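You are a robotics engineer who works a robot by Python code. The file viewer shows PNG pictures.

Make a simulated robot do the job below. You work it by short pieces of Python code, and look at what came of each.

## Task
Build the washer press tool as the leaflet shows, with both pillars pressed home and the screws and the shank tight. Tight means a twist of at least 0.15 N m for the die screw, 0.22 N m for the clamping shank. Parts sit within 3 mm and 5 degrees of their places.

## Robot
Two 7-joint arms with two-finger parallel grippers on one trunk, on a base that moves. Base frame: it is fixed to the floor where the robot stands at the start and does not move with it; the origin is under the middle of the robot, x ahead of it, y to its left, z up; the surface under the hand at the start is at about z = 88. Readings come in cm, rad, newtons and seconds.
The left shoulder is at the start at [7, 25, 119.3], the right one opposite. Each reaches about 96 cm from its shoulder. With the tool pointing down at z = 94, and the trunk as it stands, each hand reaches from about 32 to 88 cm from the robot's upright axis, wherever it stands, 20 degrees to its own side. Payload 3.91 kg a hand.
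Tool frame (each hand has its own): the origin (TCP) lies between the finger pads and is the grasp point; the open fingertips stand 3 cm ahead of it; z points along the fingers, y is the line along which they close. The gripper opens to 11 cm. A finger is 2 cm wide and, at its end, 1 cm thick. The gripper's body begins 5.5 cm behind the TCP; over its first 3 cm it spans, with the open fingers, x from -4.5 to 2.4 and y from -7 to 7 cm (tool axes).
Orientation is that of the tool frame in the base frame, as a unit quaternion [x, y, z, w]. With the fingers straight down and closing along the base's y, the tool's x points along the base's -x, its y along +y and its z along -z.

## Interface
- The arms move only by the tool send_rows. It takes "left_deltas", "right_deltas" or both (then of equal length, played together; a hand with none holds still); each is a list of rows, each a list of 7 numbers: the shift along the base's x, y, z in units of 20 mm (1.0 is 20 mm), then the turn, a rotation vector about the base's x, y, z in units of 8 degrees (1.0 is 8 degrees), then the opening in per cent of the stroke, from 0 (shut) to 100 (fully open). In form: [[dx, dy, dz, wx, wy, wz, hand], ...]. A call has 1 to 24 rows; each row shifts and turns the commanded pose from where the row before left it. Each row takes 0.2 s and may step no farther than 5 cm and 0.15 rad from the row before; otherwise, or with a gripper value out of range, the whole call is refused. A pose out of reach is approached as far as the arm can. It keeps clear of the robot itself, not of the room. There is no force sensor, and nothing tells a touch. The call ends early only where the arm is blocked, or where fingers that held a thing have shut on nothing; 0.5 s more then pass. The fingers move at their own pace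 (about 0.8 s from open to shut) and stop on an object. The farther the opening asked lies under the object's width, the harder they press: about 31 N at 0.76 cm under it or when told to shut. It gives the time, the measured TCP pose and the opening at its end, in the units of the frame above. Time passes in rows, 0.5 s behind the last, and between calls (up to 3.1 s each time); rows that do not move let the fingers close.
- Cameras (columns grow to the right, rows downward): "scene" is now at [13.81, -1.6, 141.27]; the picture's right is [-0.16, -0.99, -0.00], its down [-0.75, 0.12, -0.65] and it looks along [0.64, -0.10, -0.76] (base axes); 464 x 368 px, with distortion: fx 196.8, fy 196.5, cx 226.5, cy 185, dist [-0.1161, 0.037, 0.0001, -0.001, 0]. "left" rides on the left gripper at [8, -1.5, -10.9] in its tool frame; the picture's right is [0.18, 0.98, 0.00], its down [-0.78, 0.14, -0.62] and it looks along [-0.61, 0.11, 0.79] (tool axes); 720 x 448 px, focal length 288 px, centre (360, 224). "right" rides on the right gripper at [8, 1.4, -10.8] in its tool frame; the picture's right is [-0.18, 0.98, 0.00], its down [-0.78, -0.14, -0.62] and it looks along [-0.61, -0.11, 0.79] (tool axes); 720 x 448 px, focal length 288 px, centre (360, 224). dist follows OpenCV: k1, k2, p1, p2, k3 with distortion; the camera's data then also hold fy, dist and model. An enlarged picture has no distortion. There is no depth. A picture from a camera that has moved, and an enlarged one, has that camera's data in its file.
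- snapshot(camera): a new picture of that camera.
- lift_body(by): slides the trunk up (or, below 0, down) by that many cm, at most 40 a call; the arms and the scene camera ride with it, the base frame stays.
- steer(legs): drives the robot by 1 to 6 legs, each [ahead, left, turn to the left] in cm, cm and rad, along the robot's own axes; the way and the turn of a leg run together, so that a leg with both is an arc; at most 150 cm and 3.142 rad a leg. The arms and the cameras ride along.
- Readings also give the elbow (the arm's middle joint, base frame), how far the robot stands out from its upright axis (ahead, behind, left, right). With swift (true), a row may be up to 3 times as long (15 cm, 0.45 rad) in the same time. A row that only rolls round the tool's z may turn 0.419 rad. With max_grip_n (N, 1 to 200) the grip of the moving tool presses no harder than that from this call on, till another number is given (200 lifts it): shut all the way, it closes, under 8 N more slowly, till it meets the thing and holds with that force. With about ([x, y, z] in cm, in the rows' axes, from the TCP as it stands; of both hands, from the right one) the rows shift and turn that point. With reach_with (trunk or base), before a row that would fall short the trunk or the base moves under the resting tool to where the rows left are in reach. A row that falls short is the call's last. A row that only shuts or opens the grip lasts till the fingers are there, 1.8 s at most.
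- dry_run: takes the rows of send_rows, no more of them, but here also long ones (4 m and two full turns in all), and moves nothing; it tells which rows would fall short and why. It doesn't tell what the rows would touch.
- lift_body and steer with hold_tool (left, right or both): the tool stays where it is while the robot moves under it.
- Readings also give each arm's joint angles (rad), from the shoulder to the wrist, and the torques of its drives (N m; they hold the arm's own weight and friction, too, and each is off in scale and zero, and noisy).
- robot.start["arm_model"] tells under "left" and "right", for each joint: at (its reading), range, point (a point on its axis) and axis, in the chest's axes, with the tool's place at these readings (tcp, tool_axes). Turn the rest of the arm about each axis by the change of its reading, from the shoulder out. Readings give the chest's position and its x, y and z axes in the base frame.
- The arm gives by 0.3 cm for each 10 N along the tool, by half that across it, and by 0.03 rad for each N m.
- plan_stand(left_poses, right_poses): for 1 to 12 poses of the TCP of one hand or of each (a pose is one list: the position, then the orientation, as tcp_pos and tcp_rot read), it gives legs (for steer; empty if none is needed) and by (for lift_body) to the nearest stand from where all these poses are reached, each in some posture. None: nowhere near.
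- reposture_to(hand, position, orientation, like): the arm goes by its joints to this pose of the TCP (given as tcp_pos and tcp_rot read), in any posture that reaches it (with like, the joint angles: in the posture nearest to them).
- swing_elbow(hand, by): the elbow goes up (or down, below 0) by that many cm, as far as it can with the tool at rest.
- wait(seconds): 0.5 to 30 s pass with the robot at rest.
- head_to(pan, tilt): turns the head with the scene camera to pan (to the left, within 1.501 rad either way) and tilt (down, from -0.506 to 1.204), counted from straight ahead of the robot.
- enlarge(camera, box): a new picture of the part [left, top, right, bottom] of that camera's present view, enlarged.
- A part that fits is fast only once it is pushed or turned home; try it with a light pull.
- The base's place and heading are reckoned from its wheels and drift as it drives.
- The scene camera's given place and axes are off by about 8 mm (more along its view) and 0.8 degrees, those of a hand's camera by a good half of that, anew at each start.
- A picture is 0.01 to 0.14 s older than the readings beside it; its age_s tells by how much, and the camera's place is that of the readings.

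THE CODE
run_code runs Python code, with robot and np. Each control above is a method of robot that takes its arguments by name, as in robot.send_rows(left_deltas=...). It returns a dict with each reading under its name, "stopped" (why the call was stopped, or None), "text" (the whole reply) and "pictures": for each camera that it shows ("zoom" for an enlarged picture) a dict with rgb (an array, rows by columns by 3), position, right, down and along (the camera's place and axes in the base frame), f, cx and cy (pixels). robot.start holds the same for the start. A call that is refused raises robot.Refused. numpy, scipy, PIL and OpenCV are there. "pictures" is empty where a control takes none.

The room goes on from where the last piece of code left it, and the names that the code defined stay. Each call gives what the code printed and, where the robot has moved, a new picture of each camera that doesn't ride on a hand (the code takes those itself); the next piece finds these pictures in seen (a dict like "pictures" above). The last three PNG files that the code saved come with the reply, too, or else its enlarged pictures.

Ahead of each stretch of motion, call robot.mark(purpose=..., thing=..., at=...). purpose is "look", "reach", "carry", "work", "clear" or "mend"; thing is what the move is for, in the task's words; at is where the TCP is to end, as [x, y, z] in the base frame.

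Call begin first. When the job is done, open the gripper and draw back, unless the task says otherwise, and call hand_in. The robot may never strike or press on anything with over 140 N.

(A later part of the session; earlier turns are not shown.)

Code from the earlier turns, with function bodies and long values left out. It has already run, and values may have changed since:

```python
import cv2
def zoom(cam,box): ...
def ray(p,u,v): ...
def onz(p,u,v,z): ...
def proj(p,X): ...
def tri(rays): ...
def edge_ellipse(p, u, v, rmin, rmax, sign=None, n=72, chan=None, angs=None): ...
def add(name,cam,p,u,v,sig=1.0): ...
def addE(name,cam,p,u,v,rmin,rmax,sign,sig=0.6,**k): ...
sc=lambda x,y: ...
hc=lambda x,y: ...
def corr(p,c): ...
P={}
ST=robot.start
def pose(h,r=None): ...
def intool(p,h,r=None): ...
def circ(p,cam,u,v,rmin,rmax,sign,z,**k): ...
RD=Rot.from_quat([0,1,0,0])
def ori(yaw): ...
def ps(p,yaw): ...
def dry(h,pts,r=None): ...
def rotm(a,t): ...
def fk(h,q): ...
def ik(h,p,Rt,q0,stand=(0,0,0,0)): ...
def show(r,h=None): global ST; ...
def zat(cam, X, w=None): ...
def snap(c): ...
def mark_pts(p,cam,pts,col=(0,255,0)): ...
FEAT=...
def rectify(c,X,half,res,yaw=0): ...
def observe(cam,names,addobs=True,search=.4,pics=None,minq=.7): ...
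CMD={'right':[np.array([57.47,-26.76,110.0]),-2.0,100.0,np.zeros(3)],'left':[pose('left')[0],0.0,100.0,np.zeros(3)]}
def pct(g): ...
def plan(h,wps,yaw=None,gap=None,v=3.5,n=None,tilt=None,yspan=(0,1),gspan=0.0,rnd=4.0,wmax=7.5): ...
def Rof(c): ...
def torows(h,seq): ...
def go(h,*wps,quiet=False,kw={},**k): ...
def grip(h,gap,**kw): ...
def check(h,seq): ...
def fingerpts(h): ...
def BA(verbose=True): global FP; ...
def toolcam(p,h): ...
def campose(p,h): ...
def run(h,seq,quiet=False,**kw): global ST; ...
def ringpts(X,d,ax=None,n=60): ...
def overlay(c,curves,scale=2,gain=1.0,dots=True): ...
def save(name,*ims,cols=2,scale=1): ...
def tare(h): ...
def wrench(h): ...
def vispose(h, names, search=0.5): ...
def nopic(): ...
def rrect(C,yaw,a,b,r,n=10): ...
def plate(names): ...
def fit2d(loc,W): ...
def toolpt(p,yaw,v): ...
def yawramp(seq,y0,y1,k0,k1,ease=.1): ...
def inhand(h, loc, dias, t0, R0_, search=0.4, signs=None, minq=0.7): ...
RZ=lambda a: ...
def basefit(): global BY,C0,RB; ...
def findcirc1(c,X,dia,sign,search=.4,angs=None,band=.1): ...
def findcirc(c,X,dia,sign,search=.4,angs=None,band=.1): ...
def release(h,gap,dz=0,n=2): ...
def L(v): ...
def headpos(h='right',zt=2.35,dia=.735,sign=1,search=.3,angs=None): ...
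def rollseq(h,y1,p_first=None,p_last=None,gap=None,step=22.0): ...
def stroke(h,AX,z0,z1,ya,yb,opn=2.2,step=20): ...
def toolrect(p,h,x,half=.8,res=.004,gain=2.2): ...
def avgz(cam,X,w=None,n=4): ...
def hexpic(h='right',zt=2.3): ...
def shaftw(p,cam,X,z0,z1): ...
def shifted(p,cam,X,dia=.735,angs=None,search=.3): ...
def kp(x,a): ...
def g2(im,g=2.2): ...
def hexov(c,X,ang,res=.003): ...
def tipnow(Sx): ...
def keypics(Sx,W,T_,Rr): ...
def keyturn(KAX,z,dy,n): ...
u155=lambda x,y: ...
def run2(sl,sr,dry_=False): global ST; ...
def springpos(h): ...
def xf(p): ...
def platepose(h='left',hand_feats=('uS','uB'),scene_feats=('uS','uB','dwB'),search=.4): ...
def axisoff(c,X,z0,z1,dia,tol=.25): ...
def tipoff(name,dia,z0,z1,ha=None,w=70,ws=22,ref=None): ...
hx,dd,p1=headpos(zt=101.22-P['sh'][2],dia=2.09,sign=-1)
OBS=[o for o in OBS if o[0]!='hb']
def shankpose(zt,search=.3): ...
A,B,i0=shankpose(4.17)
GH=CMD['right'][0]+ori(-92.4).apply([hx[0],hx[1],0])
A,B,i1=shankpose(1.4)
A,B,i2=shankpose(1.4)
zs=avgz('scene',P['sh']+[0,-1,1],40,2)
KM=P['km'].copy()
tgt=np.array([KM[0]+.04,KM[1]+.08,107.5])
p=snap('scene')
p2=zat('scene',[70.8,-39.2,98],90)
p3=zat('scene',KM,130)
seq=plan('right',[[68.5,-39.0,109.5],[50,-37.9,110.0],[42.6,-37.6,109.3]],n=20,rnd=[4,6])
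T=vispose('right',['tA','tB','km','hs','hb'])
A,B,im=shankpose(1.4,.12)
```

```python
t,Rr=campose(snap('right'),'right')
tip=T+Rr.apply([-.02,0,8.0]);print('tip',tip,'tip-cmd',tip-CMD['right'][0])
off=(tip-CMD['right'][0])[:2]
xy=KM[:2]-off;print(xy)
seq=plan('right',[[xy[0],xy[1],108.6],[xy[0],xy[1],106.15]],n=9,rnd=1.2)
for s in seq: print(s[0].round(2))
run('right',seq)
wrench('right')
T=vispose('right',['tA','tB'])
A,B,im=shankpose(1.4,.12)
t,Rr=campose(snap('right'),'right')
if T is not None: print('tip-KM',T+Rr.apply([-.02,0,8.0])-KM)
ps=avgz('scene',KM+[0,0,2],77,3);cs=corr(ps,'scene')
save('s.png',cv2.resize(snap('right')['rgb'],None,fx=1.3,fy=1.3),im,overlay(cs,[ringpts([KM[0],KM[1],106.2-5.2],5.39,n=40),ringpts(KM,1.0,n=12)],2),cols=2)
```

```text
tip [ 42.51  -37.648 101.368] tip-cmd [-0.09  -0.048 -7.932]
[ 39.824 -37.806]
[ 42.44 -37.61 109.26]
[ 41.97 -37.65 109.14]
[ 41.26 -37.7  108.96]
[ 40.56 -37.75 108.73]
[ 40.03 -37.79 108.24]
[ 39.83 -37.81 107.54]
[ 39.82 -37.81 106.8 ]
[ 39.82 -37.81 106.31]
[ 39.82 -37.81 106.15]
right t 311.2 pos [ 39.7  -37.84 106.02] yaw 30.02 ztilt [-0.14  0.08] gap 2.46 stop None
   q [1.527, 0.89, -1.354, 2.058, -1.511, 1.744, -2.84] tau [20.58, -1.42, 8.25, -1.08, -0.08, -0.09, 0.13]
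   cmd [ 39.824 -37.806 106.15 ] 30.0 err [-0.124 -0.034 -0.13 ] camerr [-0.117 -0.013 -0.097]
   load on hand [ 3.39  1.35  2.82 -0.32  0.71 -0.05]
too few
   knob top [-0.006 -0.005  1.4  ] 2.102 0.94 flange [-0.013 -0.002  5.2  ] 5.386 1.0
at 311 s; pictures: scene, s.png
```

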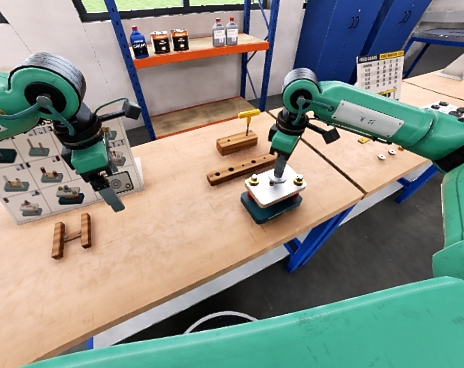

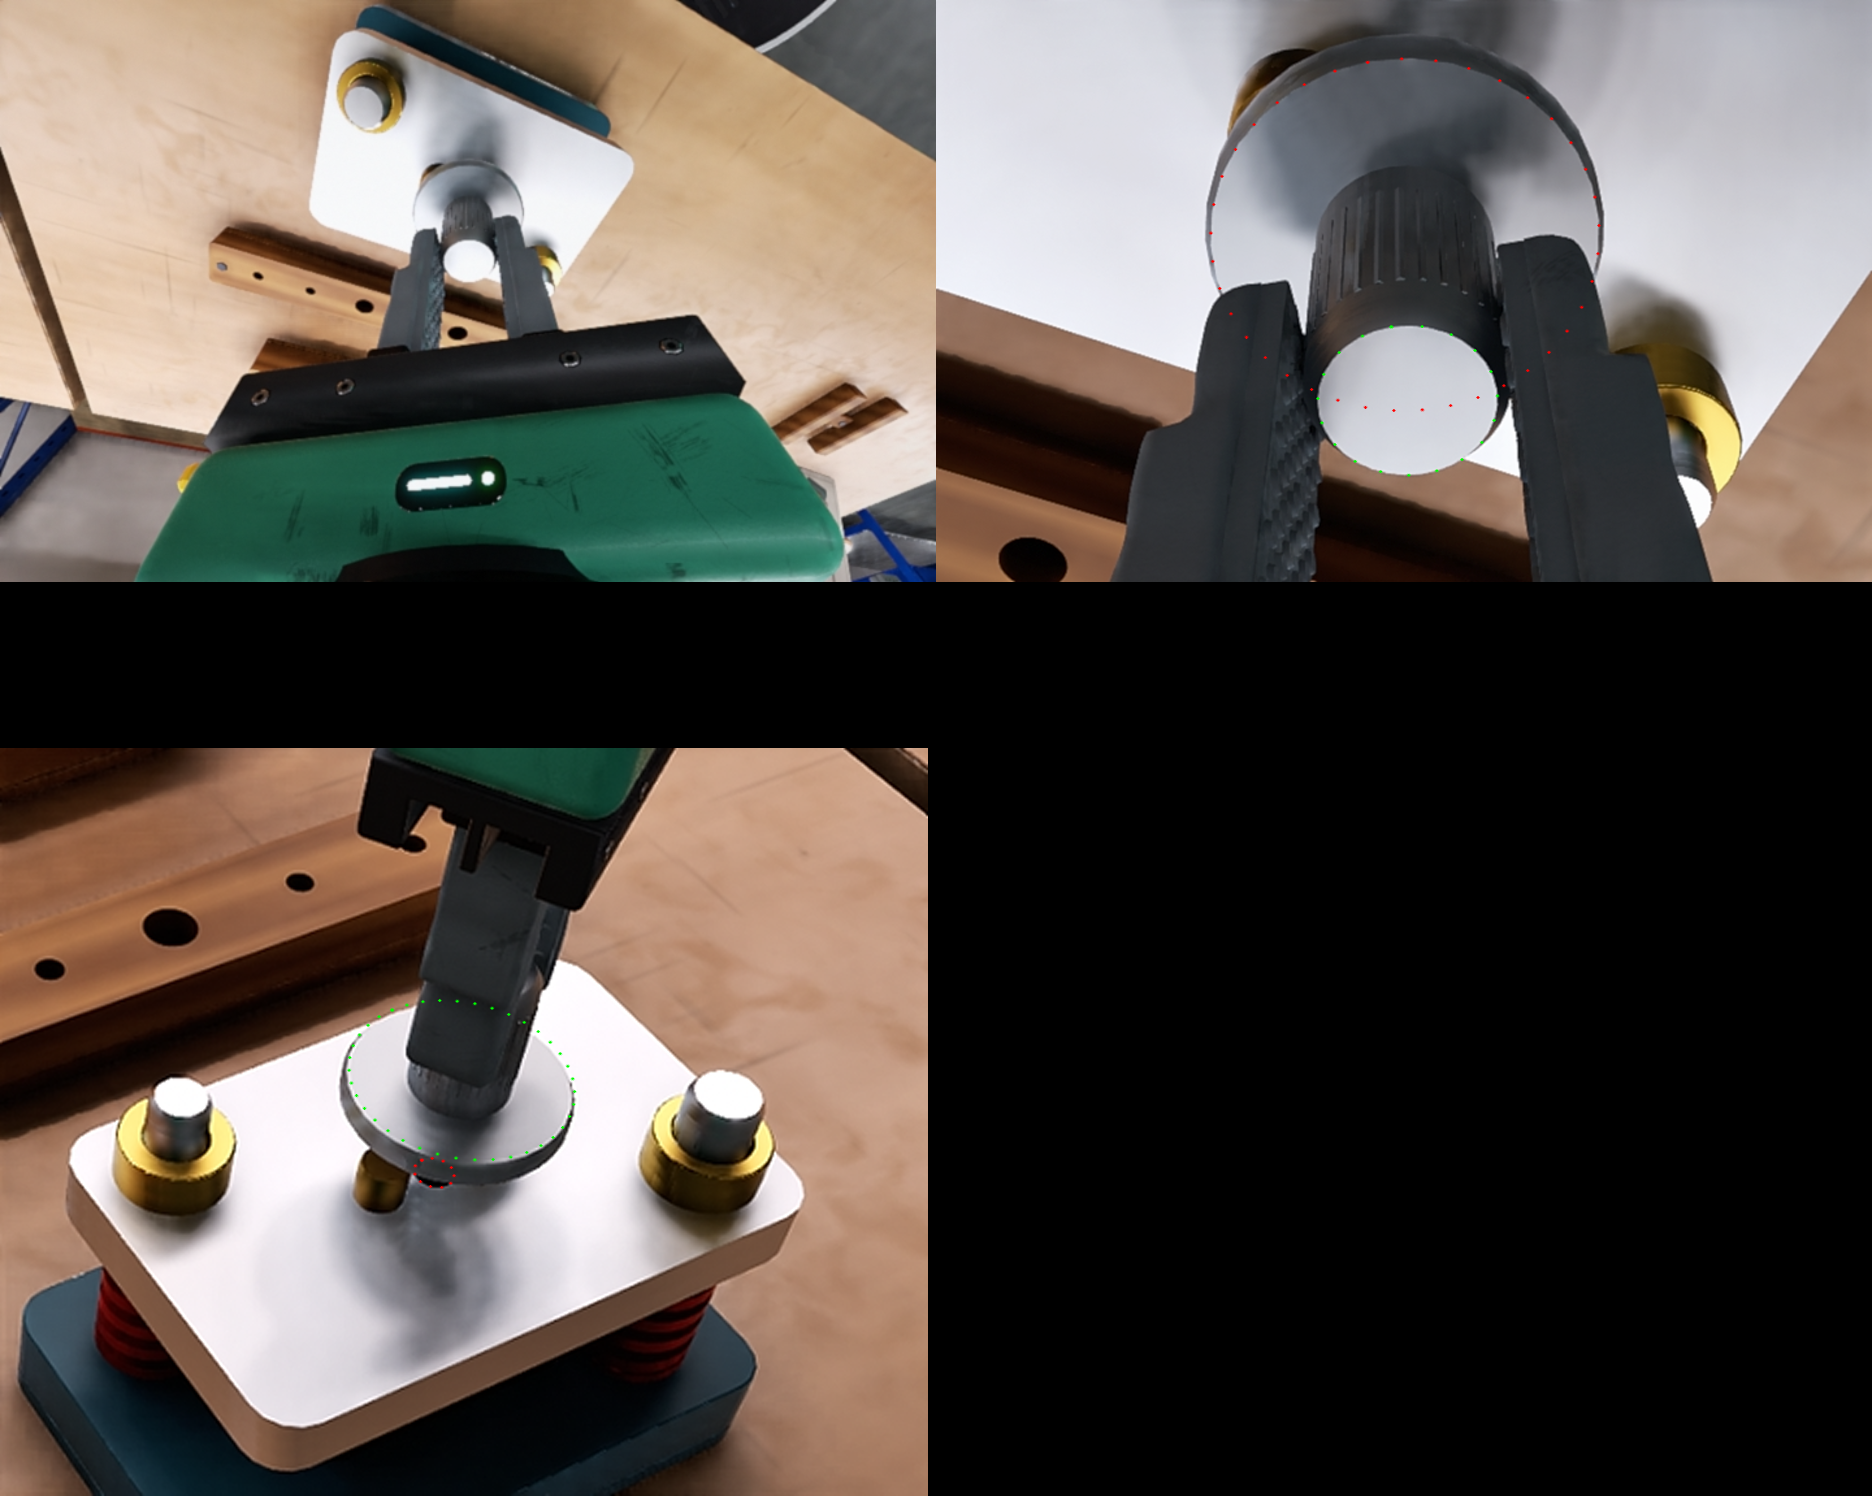

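```python
def shankfix(ztool=5.2,names=('tA','tB')):
    rs=[]
    t,Rr=campose(snap('right'),'right')
    for n in names:
        p=zat('right',P[n]);c=corr(p,'right');u,v=proj(c,P[n])
        if not(10<u<710 and 10<v<438):continue
        X,d,q=findcirc(c,P[n],*FEAT[n],search=.4)
        if q>.75 and abs(d-FEAT[n][0])<.1:
            t_,_=campose(p,'right');dd=X-c['position'];rs.append((P[n]+t_-c['position'],dd/np.linalg.norm(dd)));print('  ',n,(P[n]-X+t_).round(3),round(d,3),q)
    ps=avgz('scene',KM+[0,0,2],77,3);cs=corr(ps,'scene')
    sh=[]
    for n in ('tA','tB'):
        X,d,q=findcirc(cs,P[n],*FEAT[n],search=.3)
        if q>.7: sh.append(X-P[n])
        print('   scene',n,(X-P[n]).round(3),round(d,3),round(q,2))
    F0=t+Rr.apply([-.013,0,ztool])
    X,d,q=findcirc(cs,F0,5.39,0,search=.12,angs=np.arange(55,200,2))
    print('   scene flange',X.round(3),round(d,3),round(q,2))
    dd=X-cs['position'];rs.append((cs['position']-Rr.apply([-.013,0,ztool])-(np.mean(sh,0) if sh else 0),dd/np.linalg.norm(dd)))
    C,e=tri(rs);print('   TCP',C.round(3),'vis-cmd',(C-CMD['right'][0]).round(3),np.round(e,3),'tip-KM',(C+Rr.apply([-.02,0,ztool+2.8])-KM).round(3))
    return C,overlay(cs,[ringpts(X,d,n=50)],2)
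C,im=shankfix();C,im=shankfix();save('s.png',im,cols=1)
```

```text
tB [ 39.728 -37.822 106.053] 1.598 0.9444444444444444
   scene tA [-0.014  0.005  0.   ] 1.329 0.94
   scene tB [-0.005 -0.009  0.   ] 1.621 0.88
   scene flange [ 39.738 -37.821 100.853] 5.385 0.84
   TCP [ 39.73  -37.816 106.068] vis-cmd [-0.094 -0.01  -0.082] [0.007 0.007] tip-KM [-0.004  0.047  0.528]
   tB [ 39.728 -37.822 106.053] 1.598 0.9444444444444444
   scene tA [-0.013  0.005  0.   ] 1.328 0.94
   scene tB [-0.005 -0.009  0.   ] 1.62 0.88
   scene flange [ 39.738 -37.822 100.853] 5.386 0.84
   TCP [ 39.73  -37.816 106.069] vis-cmd [-0.094 -0.01  -0.081] [0.007 0.007] tip-KM [-0.004  0.047  0.529]
at 311 s; pictures: s.png
```

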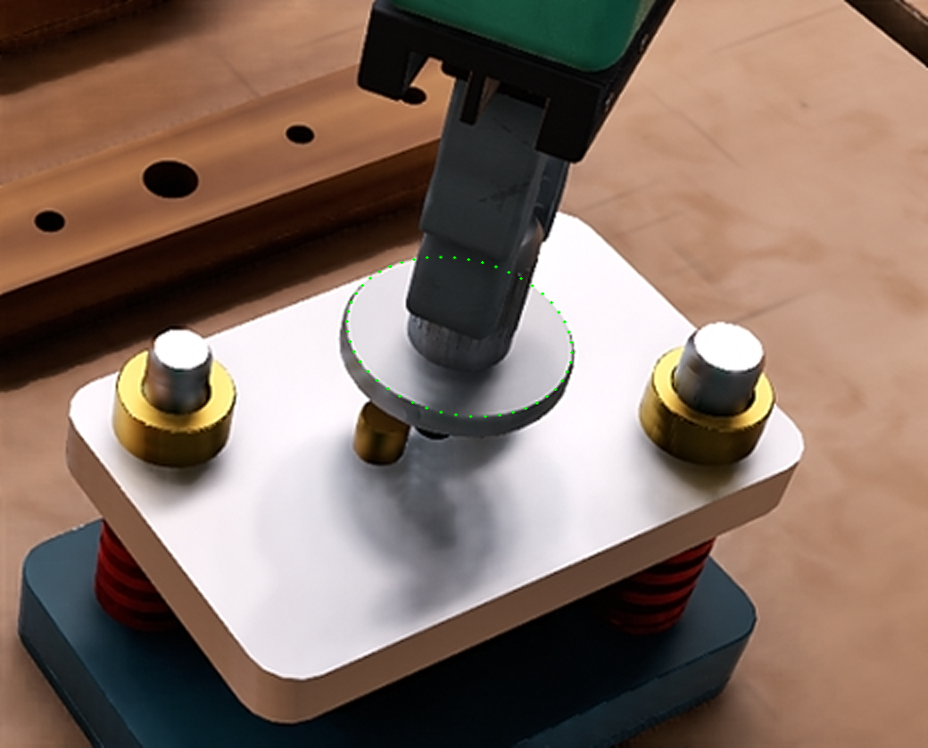

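```python
tare('right')
AXS=np.array([39.825,-37.851,0.])
run('right',plan('right',[AXS+[0,0,105.85],AXS+[0,0,105.15]],n=5,rnd=.1))
wrench('right');C,im=shankfix();A,B,im2=shankpose(1.4,.12);save('s.png',im,im2,cols=2)
```

```text
right t 312.3 pos [ 39.82 -37.8  105.37] yaw 30.02 ztilt [-0.03  0.11] gap 2.46 stop None
   q [1.513, 0.894, -1.36, 2.061, -1.527, 1.731, -2.843] tau [18.88, -0.86, 7.72, -1.24, -0.24, -0.3, 0.11]
   cmd [ 39.825 -37.851 105.15 ] 30.0 err [-0.005  0.051  0.22 ] camerr [-0.087 -0.012  0.154]
   load on hand [ 0.25  1.26  3.31 -0.29  0.31 -0.02]
   tB [ 39.717 -37.878 105.304] 1.604 0.8333333333333334
   scene tA [-0.008 -0.01   0.   ] 1.324 0.83
   scene tB [-0.004 -0.023  0.   ] 1.625 0.9
   scene flange [ 39.713 -37.825 100.104] 5.374 0.82
   TCP [ 39.747 -37.888 105.225] vis-cmd [-0.078 -0.037  0.075] [0.007 0.007] tip-KM [ 0.04  -0.009 -0.315]
   knob top [-0.006 -0.004  1.4  ] 2.103 0.92 flange [-0.014 -0.002  5.2  ] 5.387 0.98
at 312 s; pictures: scene, s.png
```

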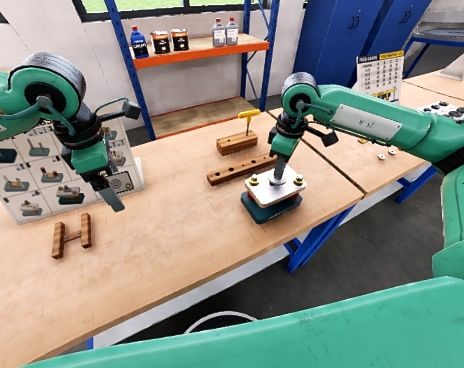

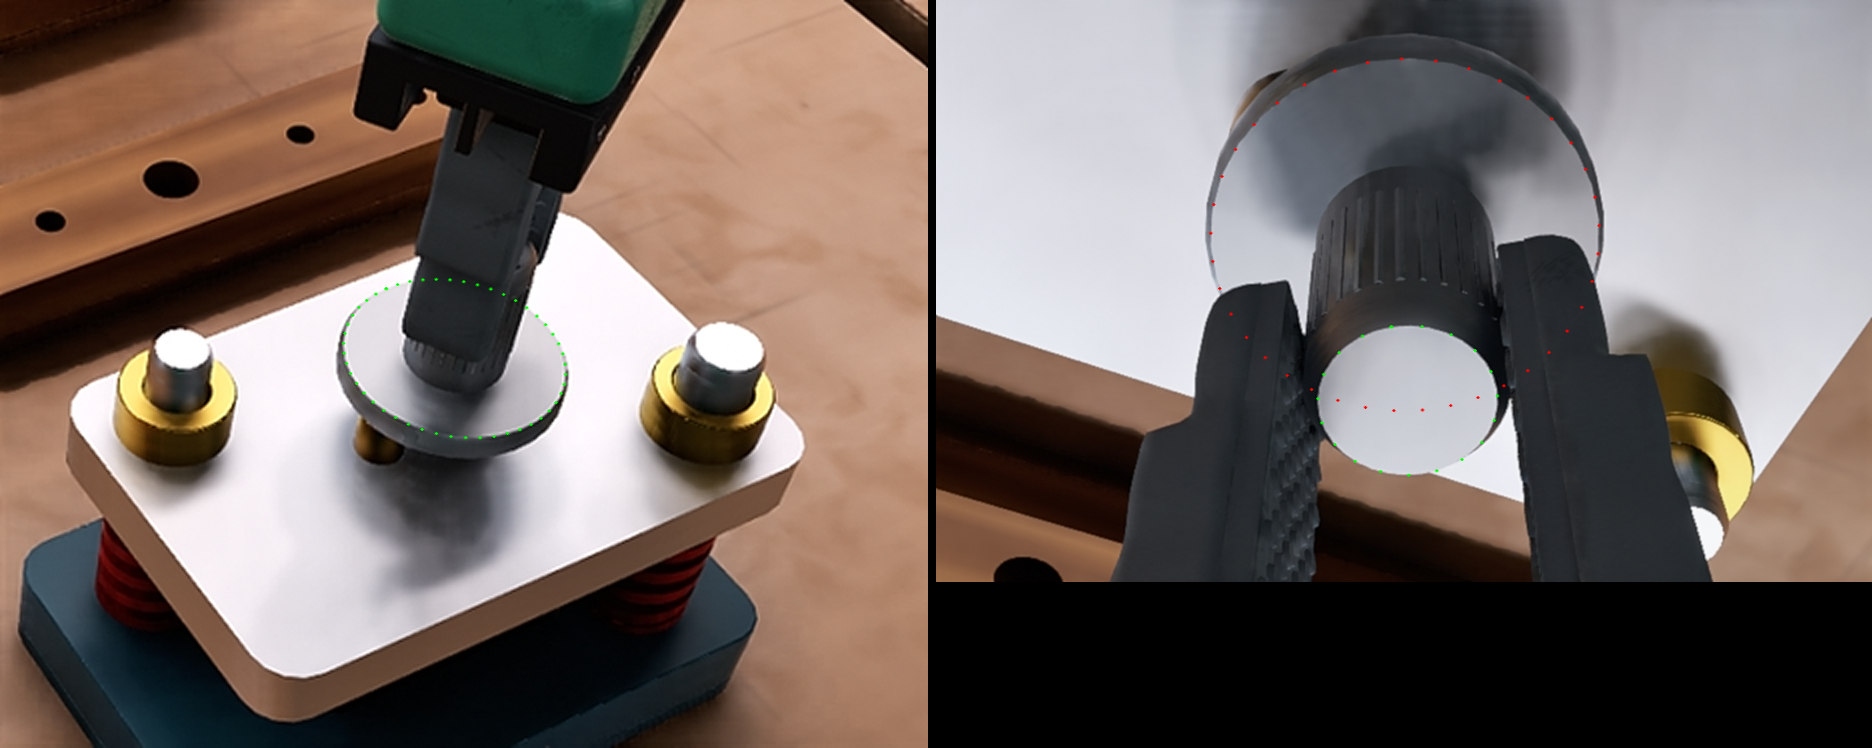

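```python
robot.mark(purpose='work',thing='clamping shank',at=L([KM[0],KM[1],104.6]))
ps0=avgz('scene',KM+[0,0,2],77,3)
seq=rollseq('right',-296.,AXS+[0,0,105.07],AXS+[0,0,105.04],step=18)
print(len(seq))
run('right',seq)
wrench('right');C,im=shankfix();A,B,im2=shankpose(1.4,.12);save('s.png',im,im2,cols=2)
```

```text
20
right t 316.7 pos [ 39.81 -37.81 105.16] yaw 64.01 ztilt [ 0.16 -0.04] gap 2.46 stop None
   q [1.559, 0.901, -1.429, 2.065, -1.518, 1.688, 2.843] tau [19.29, -2.21, 8.13, -1.48, -0.21, -0.05, 0.14]
   cmd [ 39.825 -37.851 105.04 ] -296.0 err [-0.015  0.041  0.12 ] camerr [-0.238 -0.004  0.231]
   load on hand [-2.39 -0.83  1.37  0.26 -0.38  0.01]
   tA [ 39.646 -37.976 105.271] 1.32 1.0
   tB [ 39.686 -37.896 105.271] 1.606 1.0
   scene tA [-0.023 -0.006  0.   ] 1.332 0.89
   scene tB [-0.019 -0.023  0.   ] 1.631 0.86
   scene flange [ 39.608 -37.747 100.071] 5.381 0.88
   TCP [ 39.709 -37.872 105.126] vis-cmd [-0.116 -0.021  0.086] [0.012 0.013 0.009] tip-KM [ 0.007  0.008 -0.414]
   knob top [-0.007 -0.005  1.4  ] 2.099 0.97 flange [-0.025 -0.001  5.2  ] 5.406 0.82
at 317 s; pictures: scene, s.png
```

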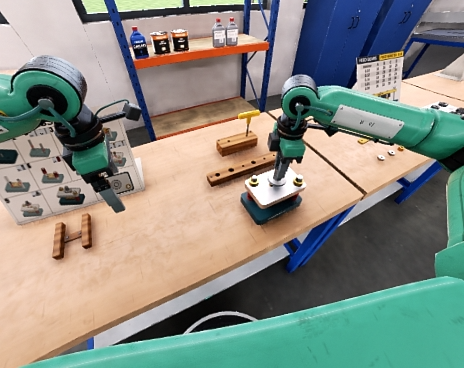

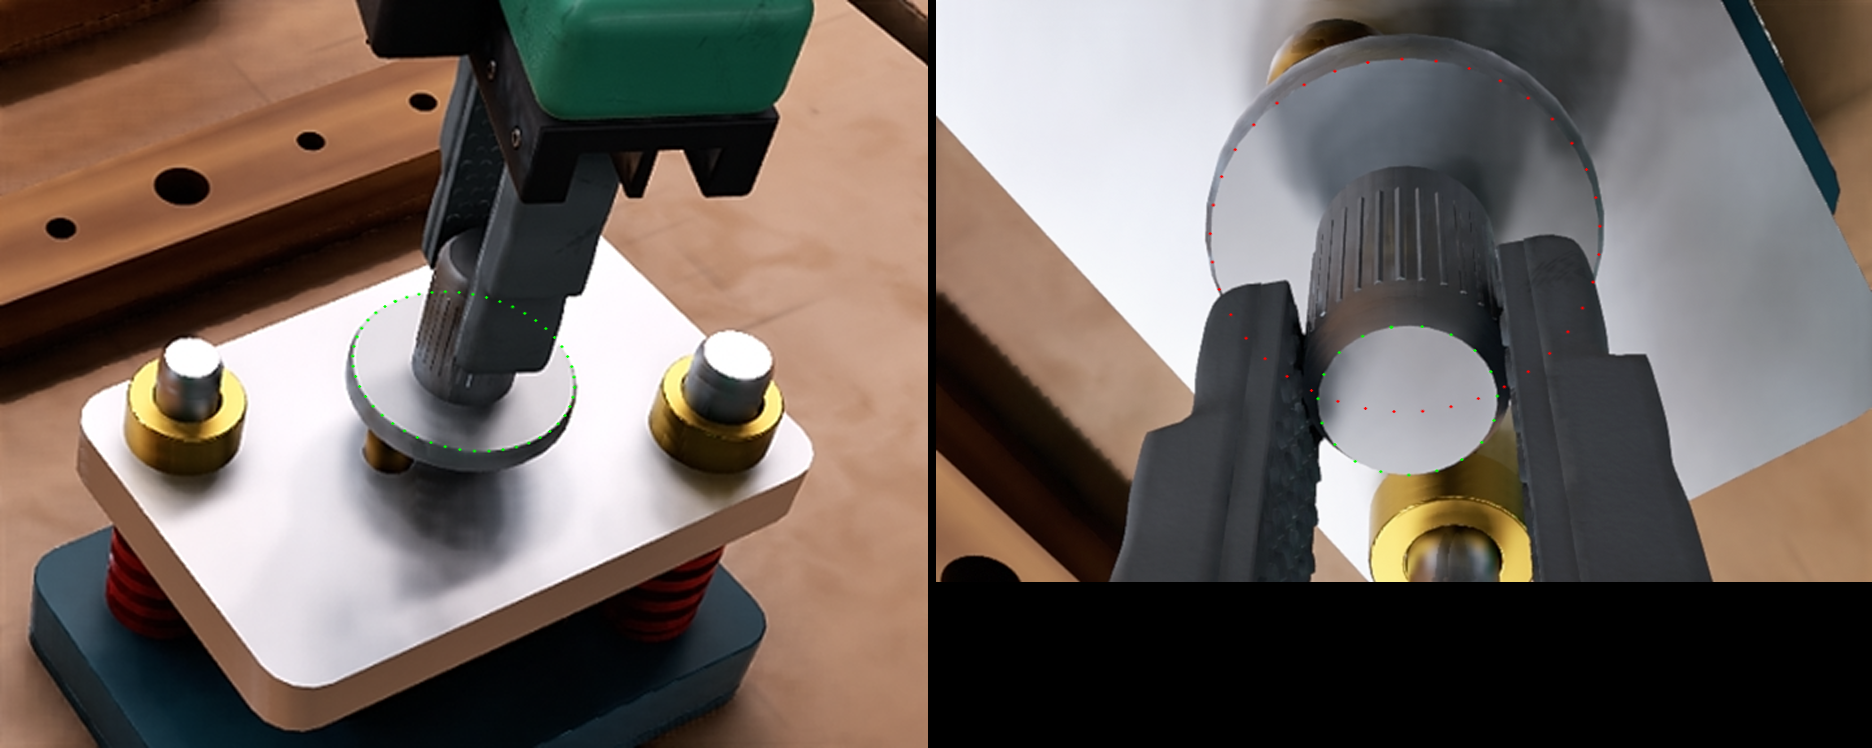

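```python
stroke('right',AXS,104.35,None,30.,None,opn=3.5)
def knobz(z0):
    t,Rr=campose(snap('right'),'right');p=avgz('right',t+Rr.apply([0,0,z0+2.6]),200,3);c=toolcam(p,'right')
    best=[]
    A,d1,q1=findcirc(c,[0,0,z0],2.1,0,search=.3)
    dd=A-c['position'];K=c['position']+dd*2.102/d1
    print('   knob top (by size)',K.round(3),'q %.2f'%q1,' on-axis z %.3f'%((c['position']+dd*(-.006-c['position'][0])/dd[0])[2]))
    return K
K=knobz(.7)
C,im=shankfix(K[2]+3.8);print('flange top z',C[2]-K[2]-3.8)
A,B,im2=shankpose(K[2],.12);save('s.png',im,im2,cols=2)
```

```text
regrip gap 2.39 tau7 0.15
   knob top (by size) [0.044 0.005 0.592] q 0.93  on-axis z 0.663
   tB [ 39.703 -37.838 104.378] 1.605 0.9444444444444444
   scene tA [-0.012  0.003  0.   ] 1.329 0.83
   scene tB [-0.009 -0.011  0.   ] 1.624 0.83
   scene flange [ 39.667 -37.794  99.987] 5.378 0.81
   TCP [ 39.715 -37.853 104.315] vis-cmd [-0.11  -0.002 -0.035] [0.009 0.009] tip-KM [-0.     0.029 -0.416]
flange top z 99.92372228677347
   knob top [0.045 0.005 0.592] 2.101 0.93 flange [ 0.028 -0.011  4.392] 5.382 0.95
at 321 s; pictures: scene, s.png
```

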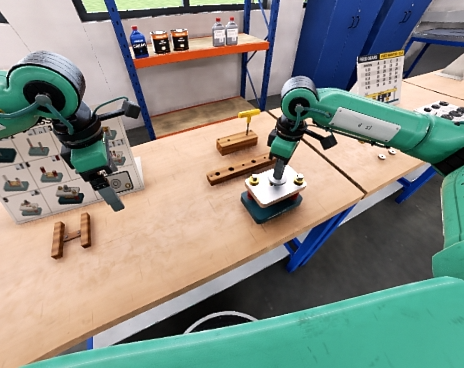

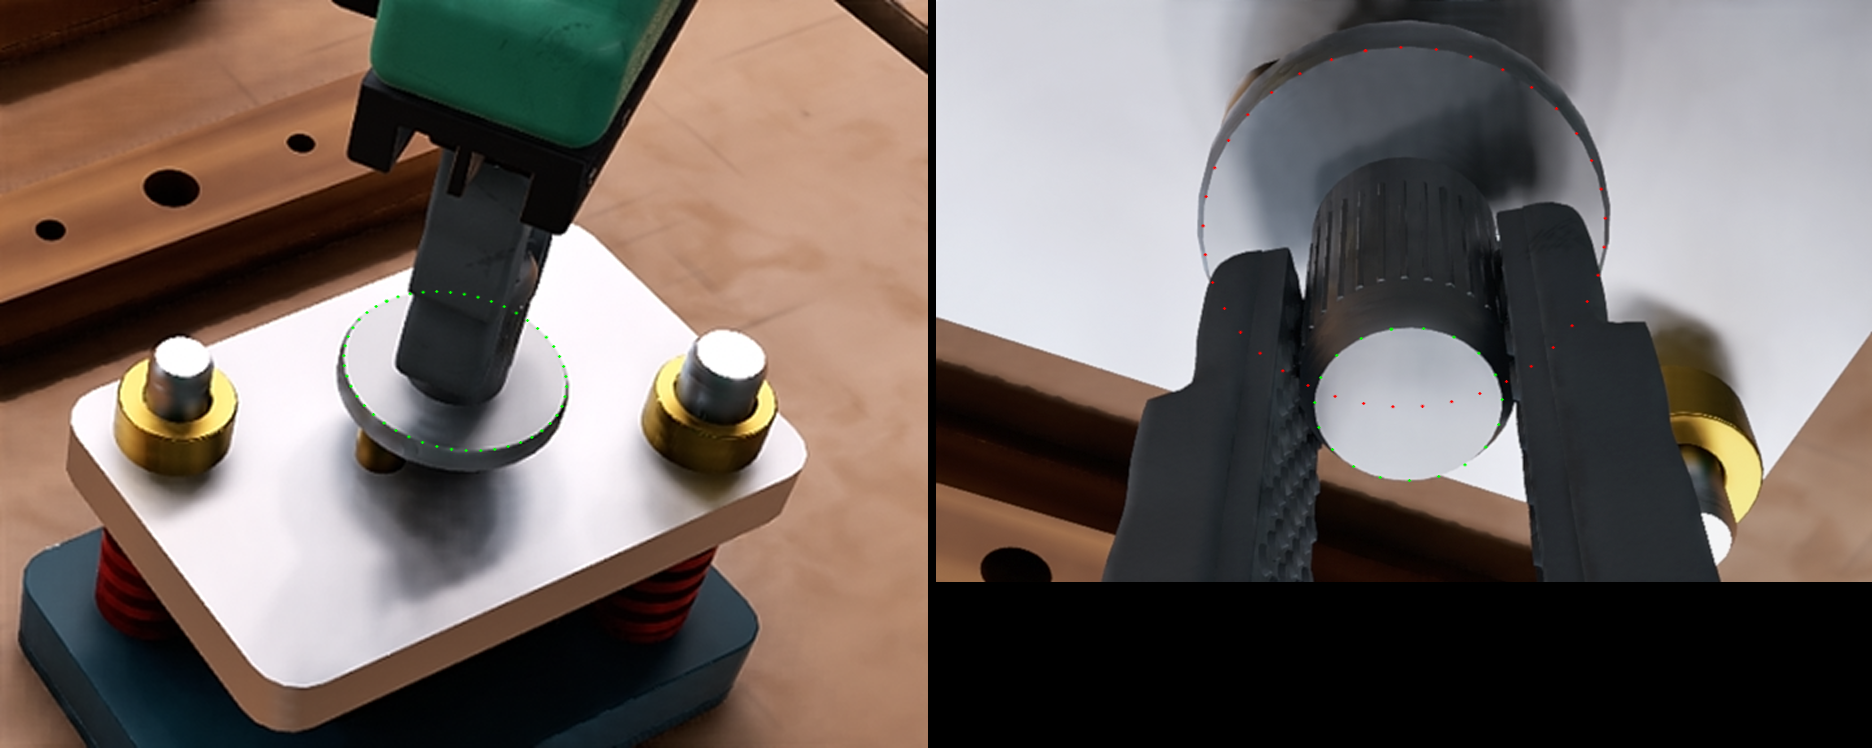

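```python
AXS=AXS+[0.0,-.01,0]
def fwd(y1,z0,z1,step=20):
    run('right',rollseq('right',y1,AXS+[0,0,z0],AXS+[0,0,z1],step=step),quiet=True)
    t,Rr=pose('right');yaw=np.degrees(np.arctan2(*(Rr*RD.inv()).apply([1,0,0])[1::-1]));lag=(yaw-CMD['right'][1]+180)%360-180
    print('yaw %.1f lag %.2f tau7 %.2f gap %.2f'%(CMD['right'][1],lag,ST['right_joint torques'][6],ST['right_finger_gap']))
    return lag,ST['right_joint torques'][6]
lag,t7=fwd(-296.,104.27,104.22)
K=knobz(.6);C,im=shankfix(K[2]+3.8);print('flange top z',C[2]-K[2]-3.8)
if t7<.25:
    stroke('right',AXS,104.22,None,30.,None,opn=3.5)
    K=knobz(.6);C,im=shankfix(K[2]+3.8);print('flange top z',C[2]-K[2]-3.8)
A,B,im2=shankpose(K[2],.12);save('s.png',im,im2,cols=2)
```

```text
yaw -296.0 lag 0.17 tau7 0.11 gap 2.39
   knob top (by size) [ 0.024 -0.     0.62 ] q 0.97  on-axis z 0.662
   tA [ 39.707 -37.944 104.318] 1.319 0.8611111111111112
   tB [ 39.706 -37.857 104.318] 1.605 0.9861111111111112
   scene tA [-0.023 -0.007  0.   ] 1.324 0.9
   scene tB [-0.024 -0.025  0.   ] 1.624 0.83
   scene flange [ 39.617 -37.765  99.898] 5.356 0.86
   TCP [ 39.733 -37.855 104.214] vis-cmd [-0.092  0.006 -0.006] [0.027 0.017 0.012] tip-KM [-0.021  0.035 -0.546]
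flange top z 99.79356028547444
regrip gap 2.42 tau7 0.15
   knob top (by size) [0.075 0.001 0.652] q 0.90  on-axis z 0.768
   tB [ 39.779 -37.836 104.274] 1.602 0.8333333333333334
   scene tA [-0.005 -0.017  0.   ] 1.319 0.89
   scene tB [-0.001 -0.024  0.   ] 1.628 0.81
   scene flange [ 39.71  -37.839  99.822] 5.376 0.78
   TCP [ 39.768 -37.855 104.23 ] vis-cmd [-0.057  0.006  0.01 ] [0.027 0.027] tip-KM [ 0.033  0.017 -0.562]
flange top z 99.77761803027491
   knob top [0.075 0.002 0.652] 2.101 0.93 flange [ 0.062 -0.008  4.452] 5.372 0.98
at 330 s; pictures: scene, s.png
```

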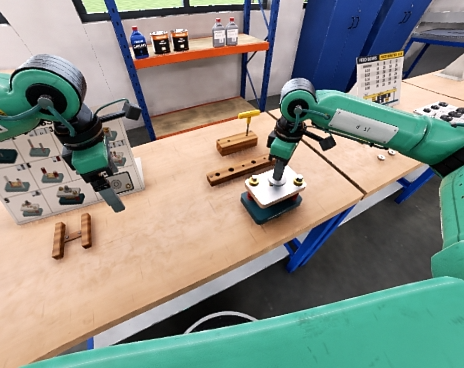

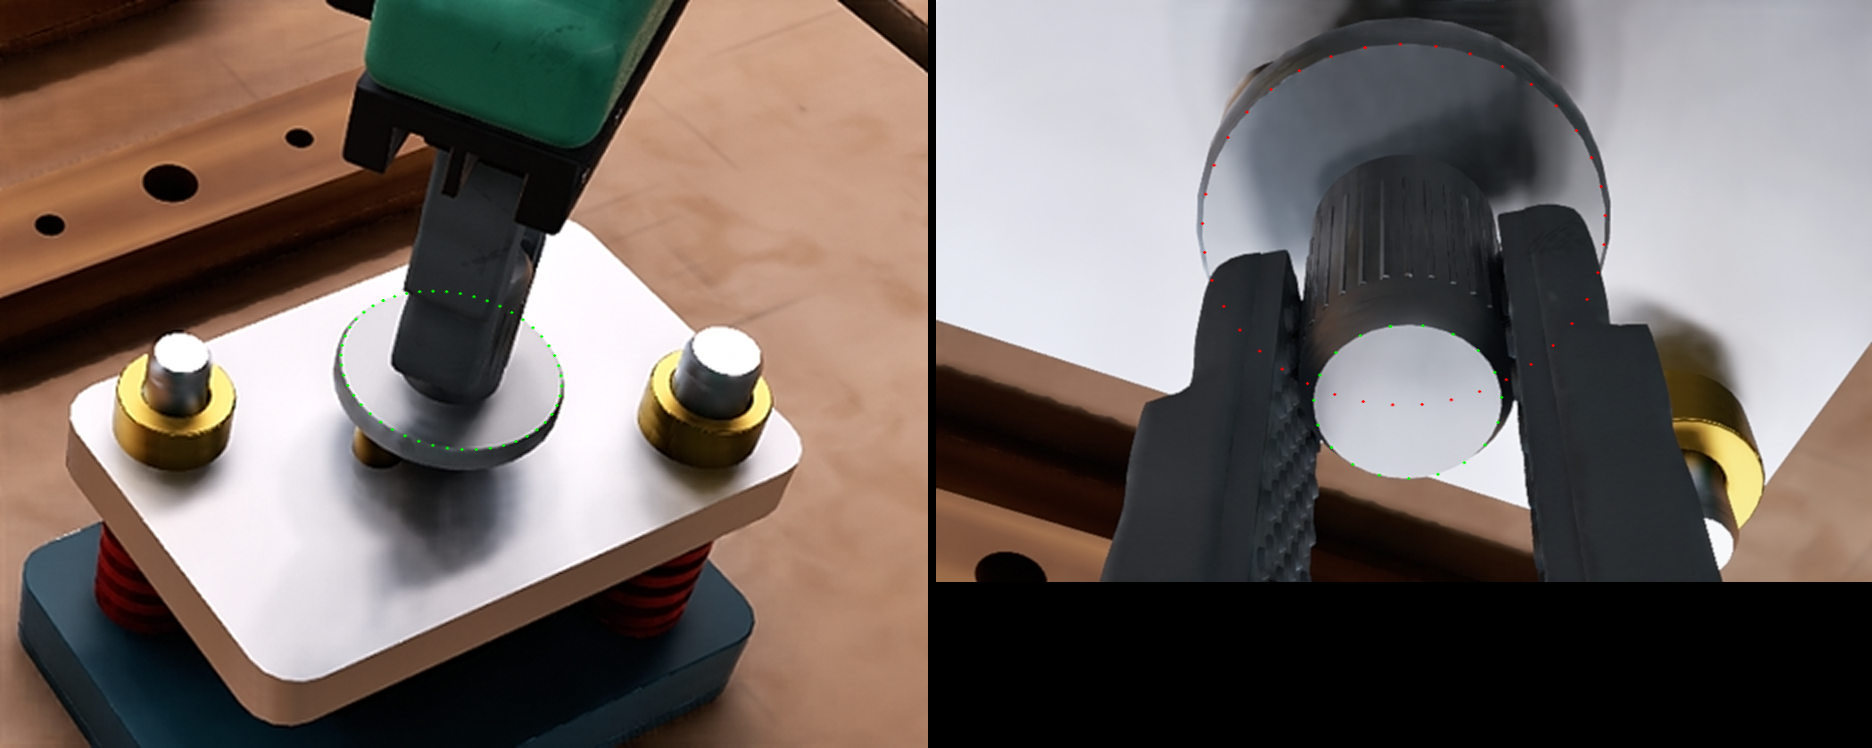

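```python
ps=avgz('scene',KM+[0,0,2],77,6);cs=corr(ps,'scene')
X,d,q=findcirc(cs,[KM[0],KM[1],99.78],5.39,0,search=.12,angs=np.arange(55,200,2));print(X,d,q)
a=np.radians(np.arange(95,215,6))
def arc(X,d,dz): return np.array(X)+np.stack([np.cos(a)*d/2,np.sin(a)*d/2,0*a+dz],1)
im=overlay(cs,[arc(X,d,0),arc(X,5.6,-.6),arc(X,5.6,-.7),arc(X,5.6,-.8),arc(X,5.6,-.1)],8,1.3)
u,v=proj(cs,X)*8
im=im[int(v-200):int(v+520),int(u-560):int(u+560)]
save('s.png',im,cols=1)
```

```text
[ 39.724 -37.857  99.78 ] 5.36009657785673 0.7945205479452054
at 330 s; pictures: s.png
```

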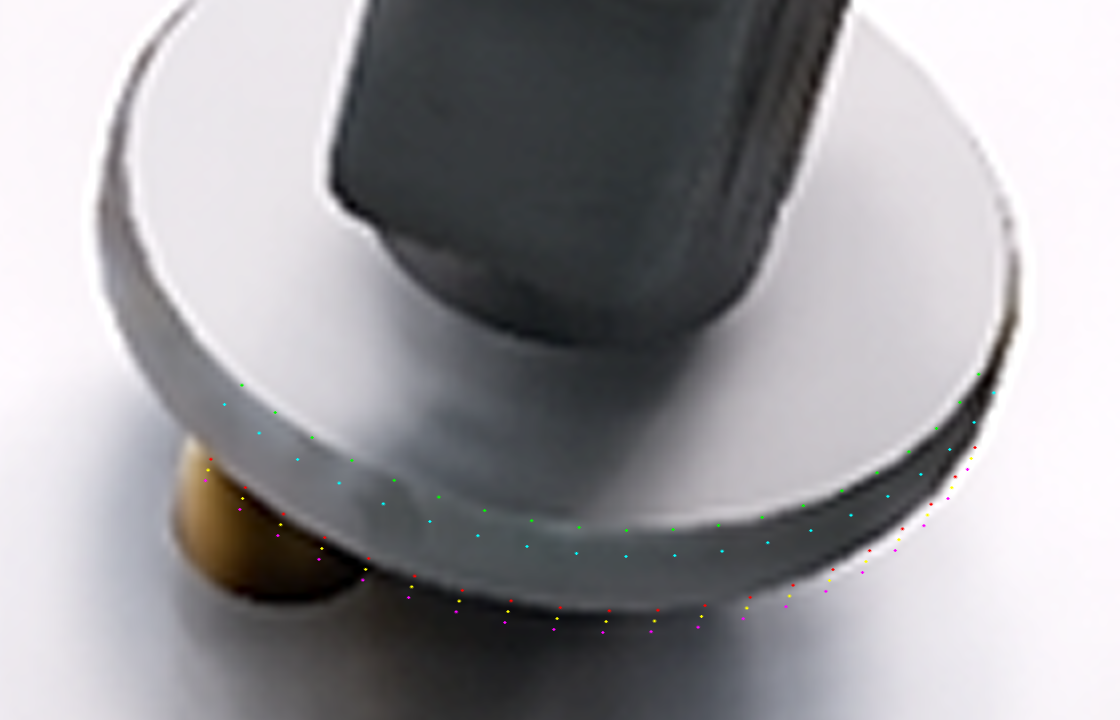

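```python
AXS=AXS+[-.03,0.0,0]
lag,t7=fwd(-296.,104.15,104.09)
if t7<.25:
    stroke('right',AXS,104.09,None,30.,None,opn=3.5)
K=knobz(.6);C,im=shankfix(K[2]+3.8);print('flange top z',C[2]-K[2]-3.8)
A,B,im2=shankpose(K[2],.12);save('s.png',im,im2,cols=2)
```

```text
yaw -296.0 lag 0.27 tau7 0.16 gap 2.42
regrip gap 2.41 tau7 0.16
   knob top (by size) [-0.017  0.003  0.594] q 0.92  on-axis z 0.579
   tB [ 39.672 -37.879 104.087] 1.603 0.9027777777777778
   scene tA [-0.021 -0.008  0.   ] 1.331 0.83
   scene tB [-0.019 -0.029  0.   ] 1.624 0.94
   scene flange [ 39.65  -37.797  99.693] 5.342 0.81
   TCP [ 39.721 -37.894 103.968] vis-cmd [-0.074 -0.033 -0.122] [0.01 0.01] tip-KM [ 0.01  -0.003 -0.765]
flange top z 99.57471644533611
   knob top [-0.017  0.003  0.594] 2.102 0.92 flange [-0.026 -0.011  4.394] 5.381 0.97
at 339 s; pictures: scene, s.png
```

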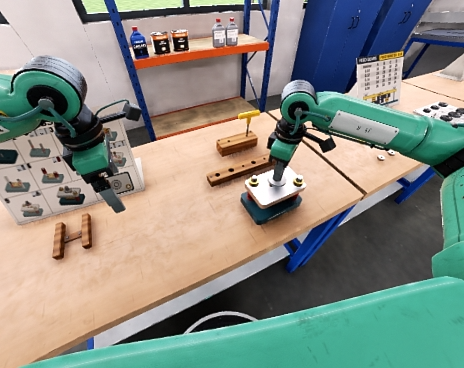

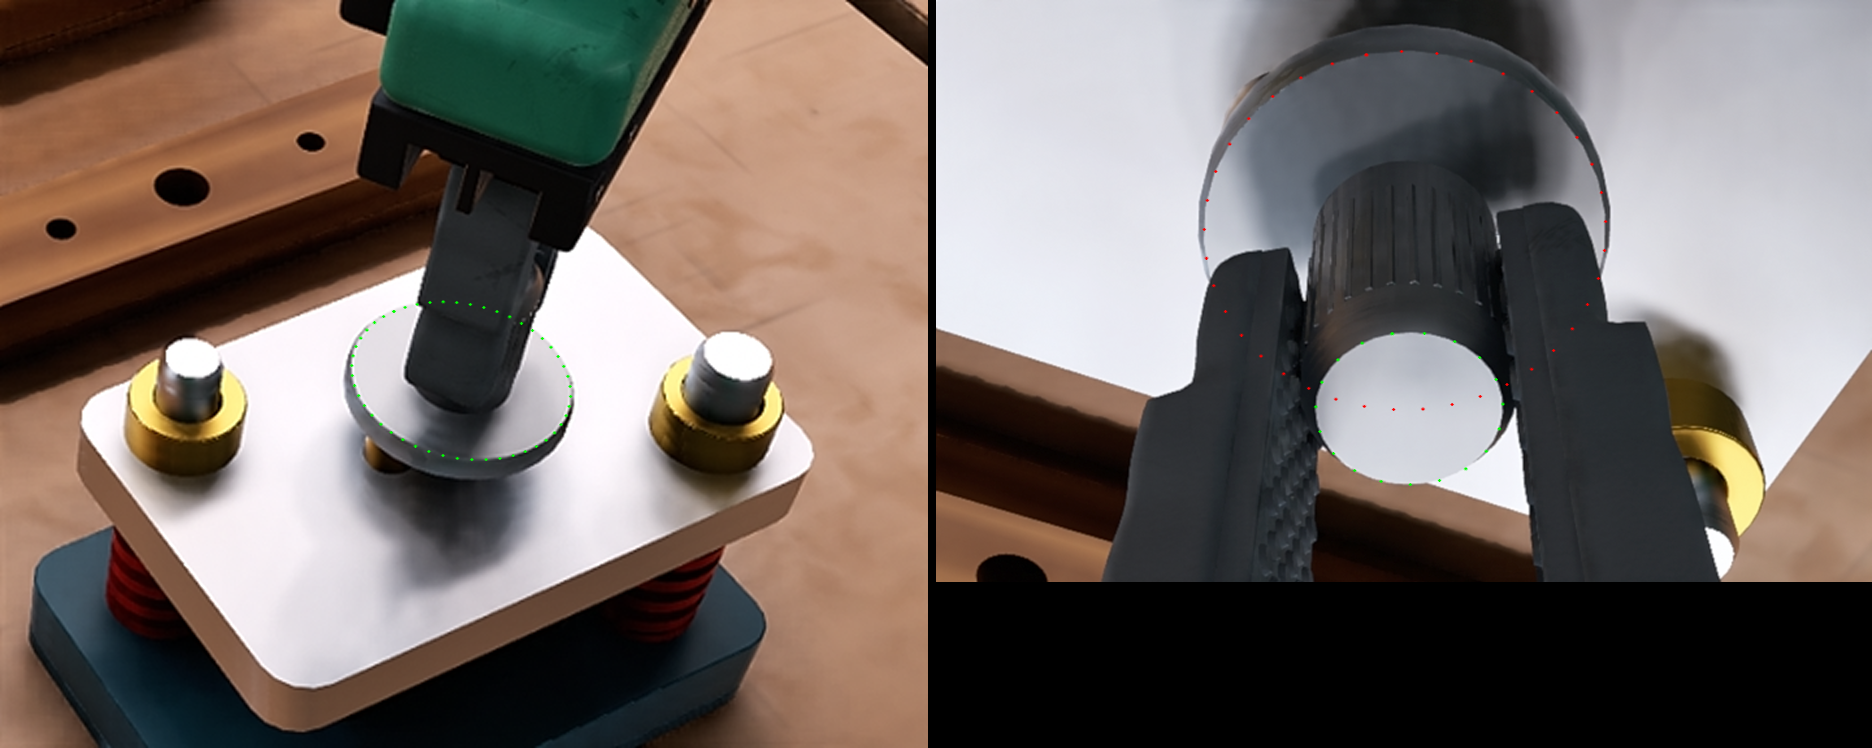

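```python
for y,z0,z1 in [(-170.,104.05,104.01),(-233.,104.0,103.98),(-296.,103.97,103.96)]:
    lag,t7=fwd(y,z0,z1,step=18)
    if t7>.26: break
K=knobz(.6);C,im=shankfix(K[2]+3.8);print('flange top z',C[2]-K[2]-3.8)
A,B,im2=shankpose(K[2],.12);save('s.png',im,im2,cols=2)
```

```text
yaw -170.0 lag 0.33 tau7 0.19 gap 2.41
yaw -233.0 lag 0.54 tau7 0.12 gap 2.41
yaw -296.0 lag 0.42 tau7 0.19 gap 2.41
   knob top (by size) [-0.037 -0.002  0.623] q 0.97  on-axis z 0.579
   tA [ 39.75  -37.824 103.865] 1.3 0.7638888888888888
   tB [ 39.717 -37.9   103.865] 1.586 1.0
   scene tA [-0.003 -0.02   0.   ] 1.337 0.9
   scene tB [ 0.003 -0.025  0.   ] 1.623 0.89
   scene flange [ 39.755 -37.91   99.442] 5.382 0.95
   TCP [ 39.716 -37.886 103.918] vis-cmd [-0.079 -0.025 -0.042] [0.011 0.02  0.013] tip-KM [-0.015  0.007 -0.844]
flange top z 99.49572929172352
   knob top [-0.038 -0.001  0.623] 2.103 0.96 flange [-0.032 -0.019  4.423] 5.373 0.81
at 345 s; pictures: scene, s.png
```

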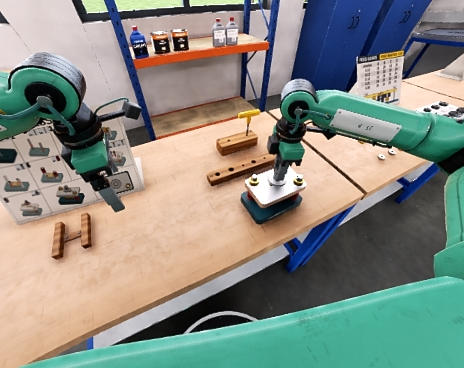

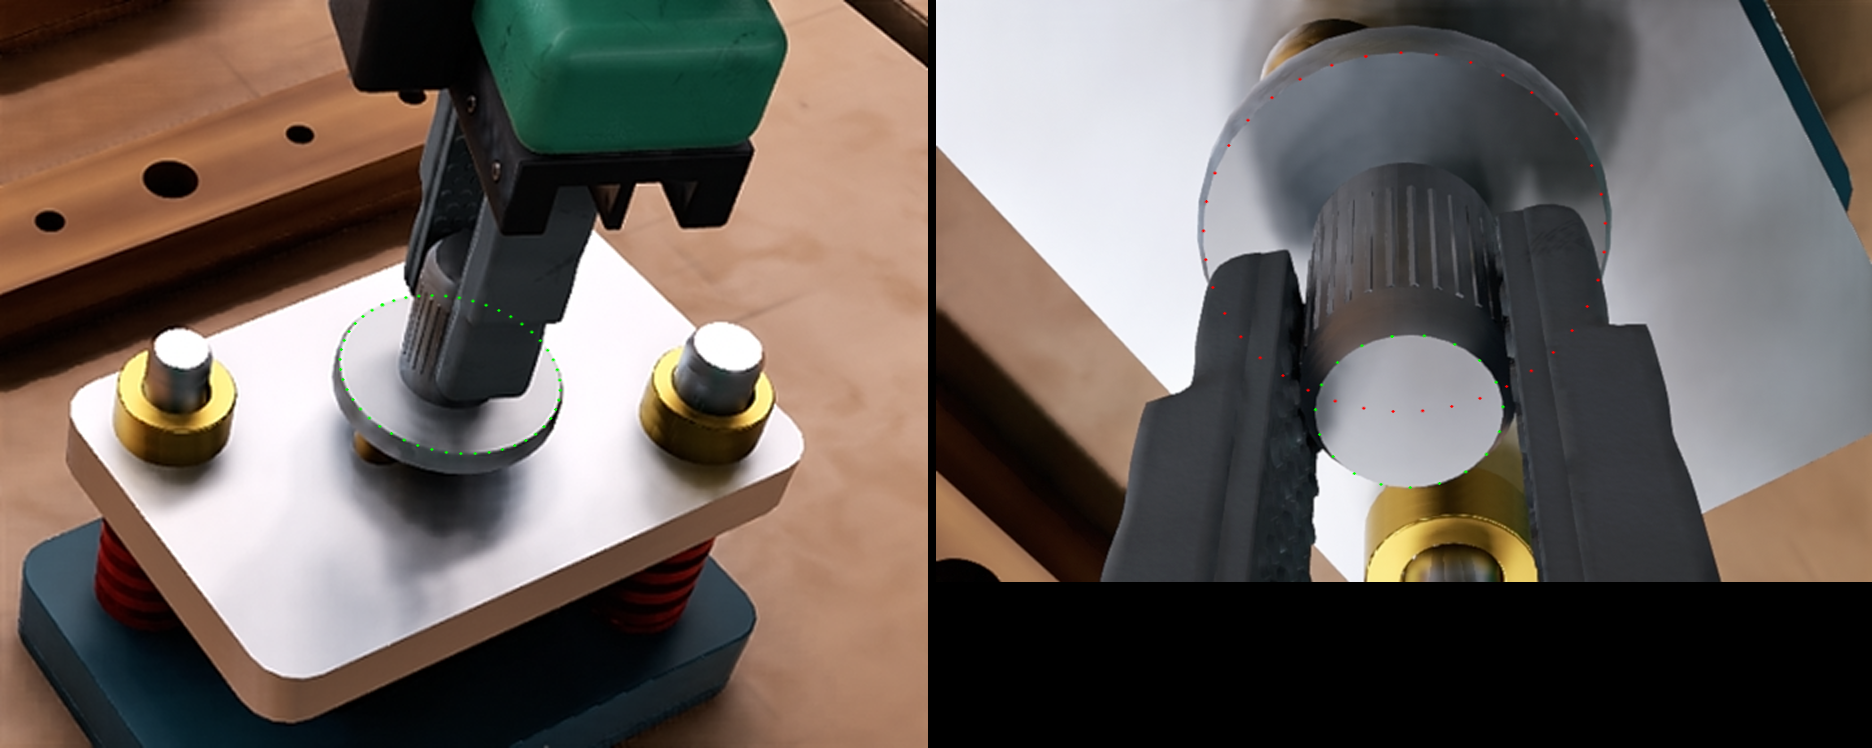

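```python
AXS=AXS+[.015,.01,0]
stroke('right',AXS,103.95,None,30.,None,opn=3.5)
KT=np.zeros(3);z=103.95
for i in range(10):
    z-=.013
    lag,t7,g=keyturn(AXS,z,-32,4)
    if t7>.26 or lag>.9: break
K=knobz(.6);C,im=shankfix(K[2]+3.8);print('flange top z',C[2]-K[2]-3.8)
A,B,im2=shankpose(K[2],.12);save('s.png',im,im2,cols=2)
```

```text
regrip gap 2.4 tau7 0.17
yaw -2.0 lag 0.62 tau7 0.14 gap 2.40
yaw -34.0 lag 0.54 tau7 0.17 gap 2.40
yaw -66.0 lag 0.50 tau7 0.11 gap 2.40
yaw -98.0 lag 0.46 tau7 0.15 gap 2.40
yaw -130.0 lag 0.82 tau7 0.31 gap 2.40
   knob top (by size) [-0.008 -0.013  0.717] q 0.81  on-axis z 0.714
   tA [ 39.734 -37.849 103.897] 1.293 0.9583333333333334
   scene tA [-0.012 -0.018  0.   ] 1.329 0.93
   scene tB [-0.02  -0.033  0.   ] 1.631 0.96
   scene flange [ 39.752 -37.903  99.38 ] 5.378 0.95
   TCP [ 39.746 -37.847 103.942] vis-cmd [-0.064  0.004  0.057] [0.002 0.002] tip-KM [-0.002  0.01  -0.915]
flange top z 99.42522047649956
   knob top [-0.008 -0.014  0.717] 2.103 0.86 flange [-0.062 -0.054  4.517] 5.512 0.82
at 356 s; pictures: scene, s.png
```

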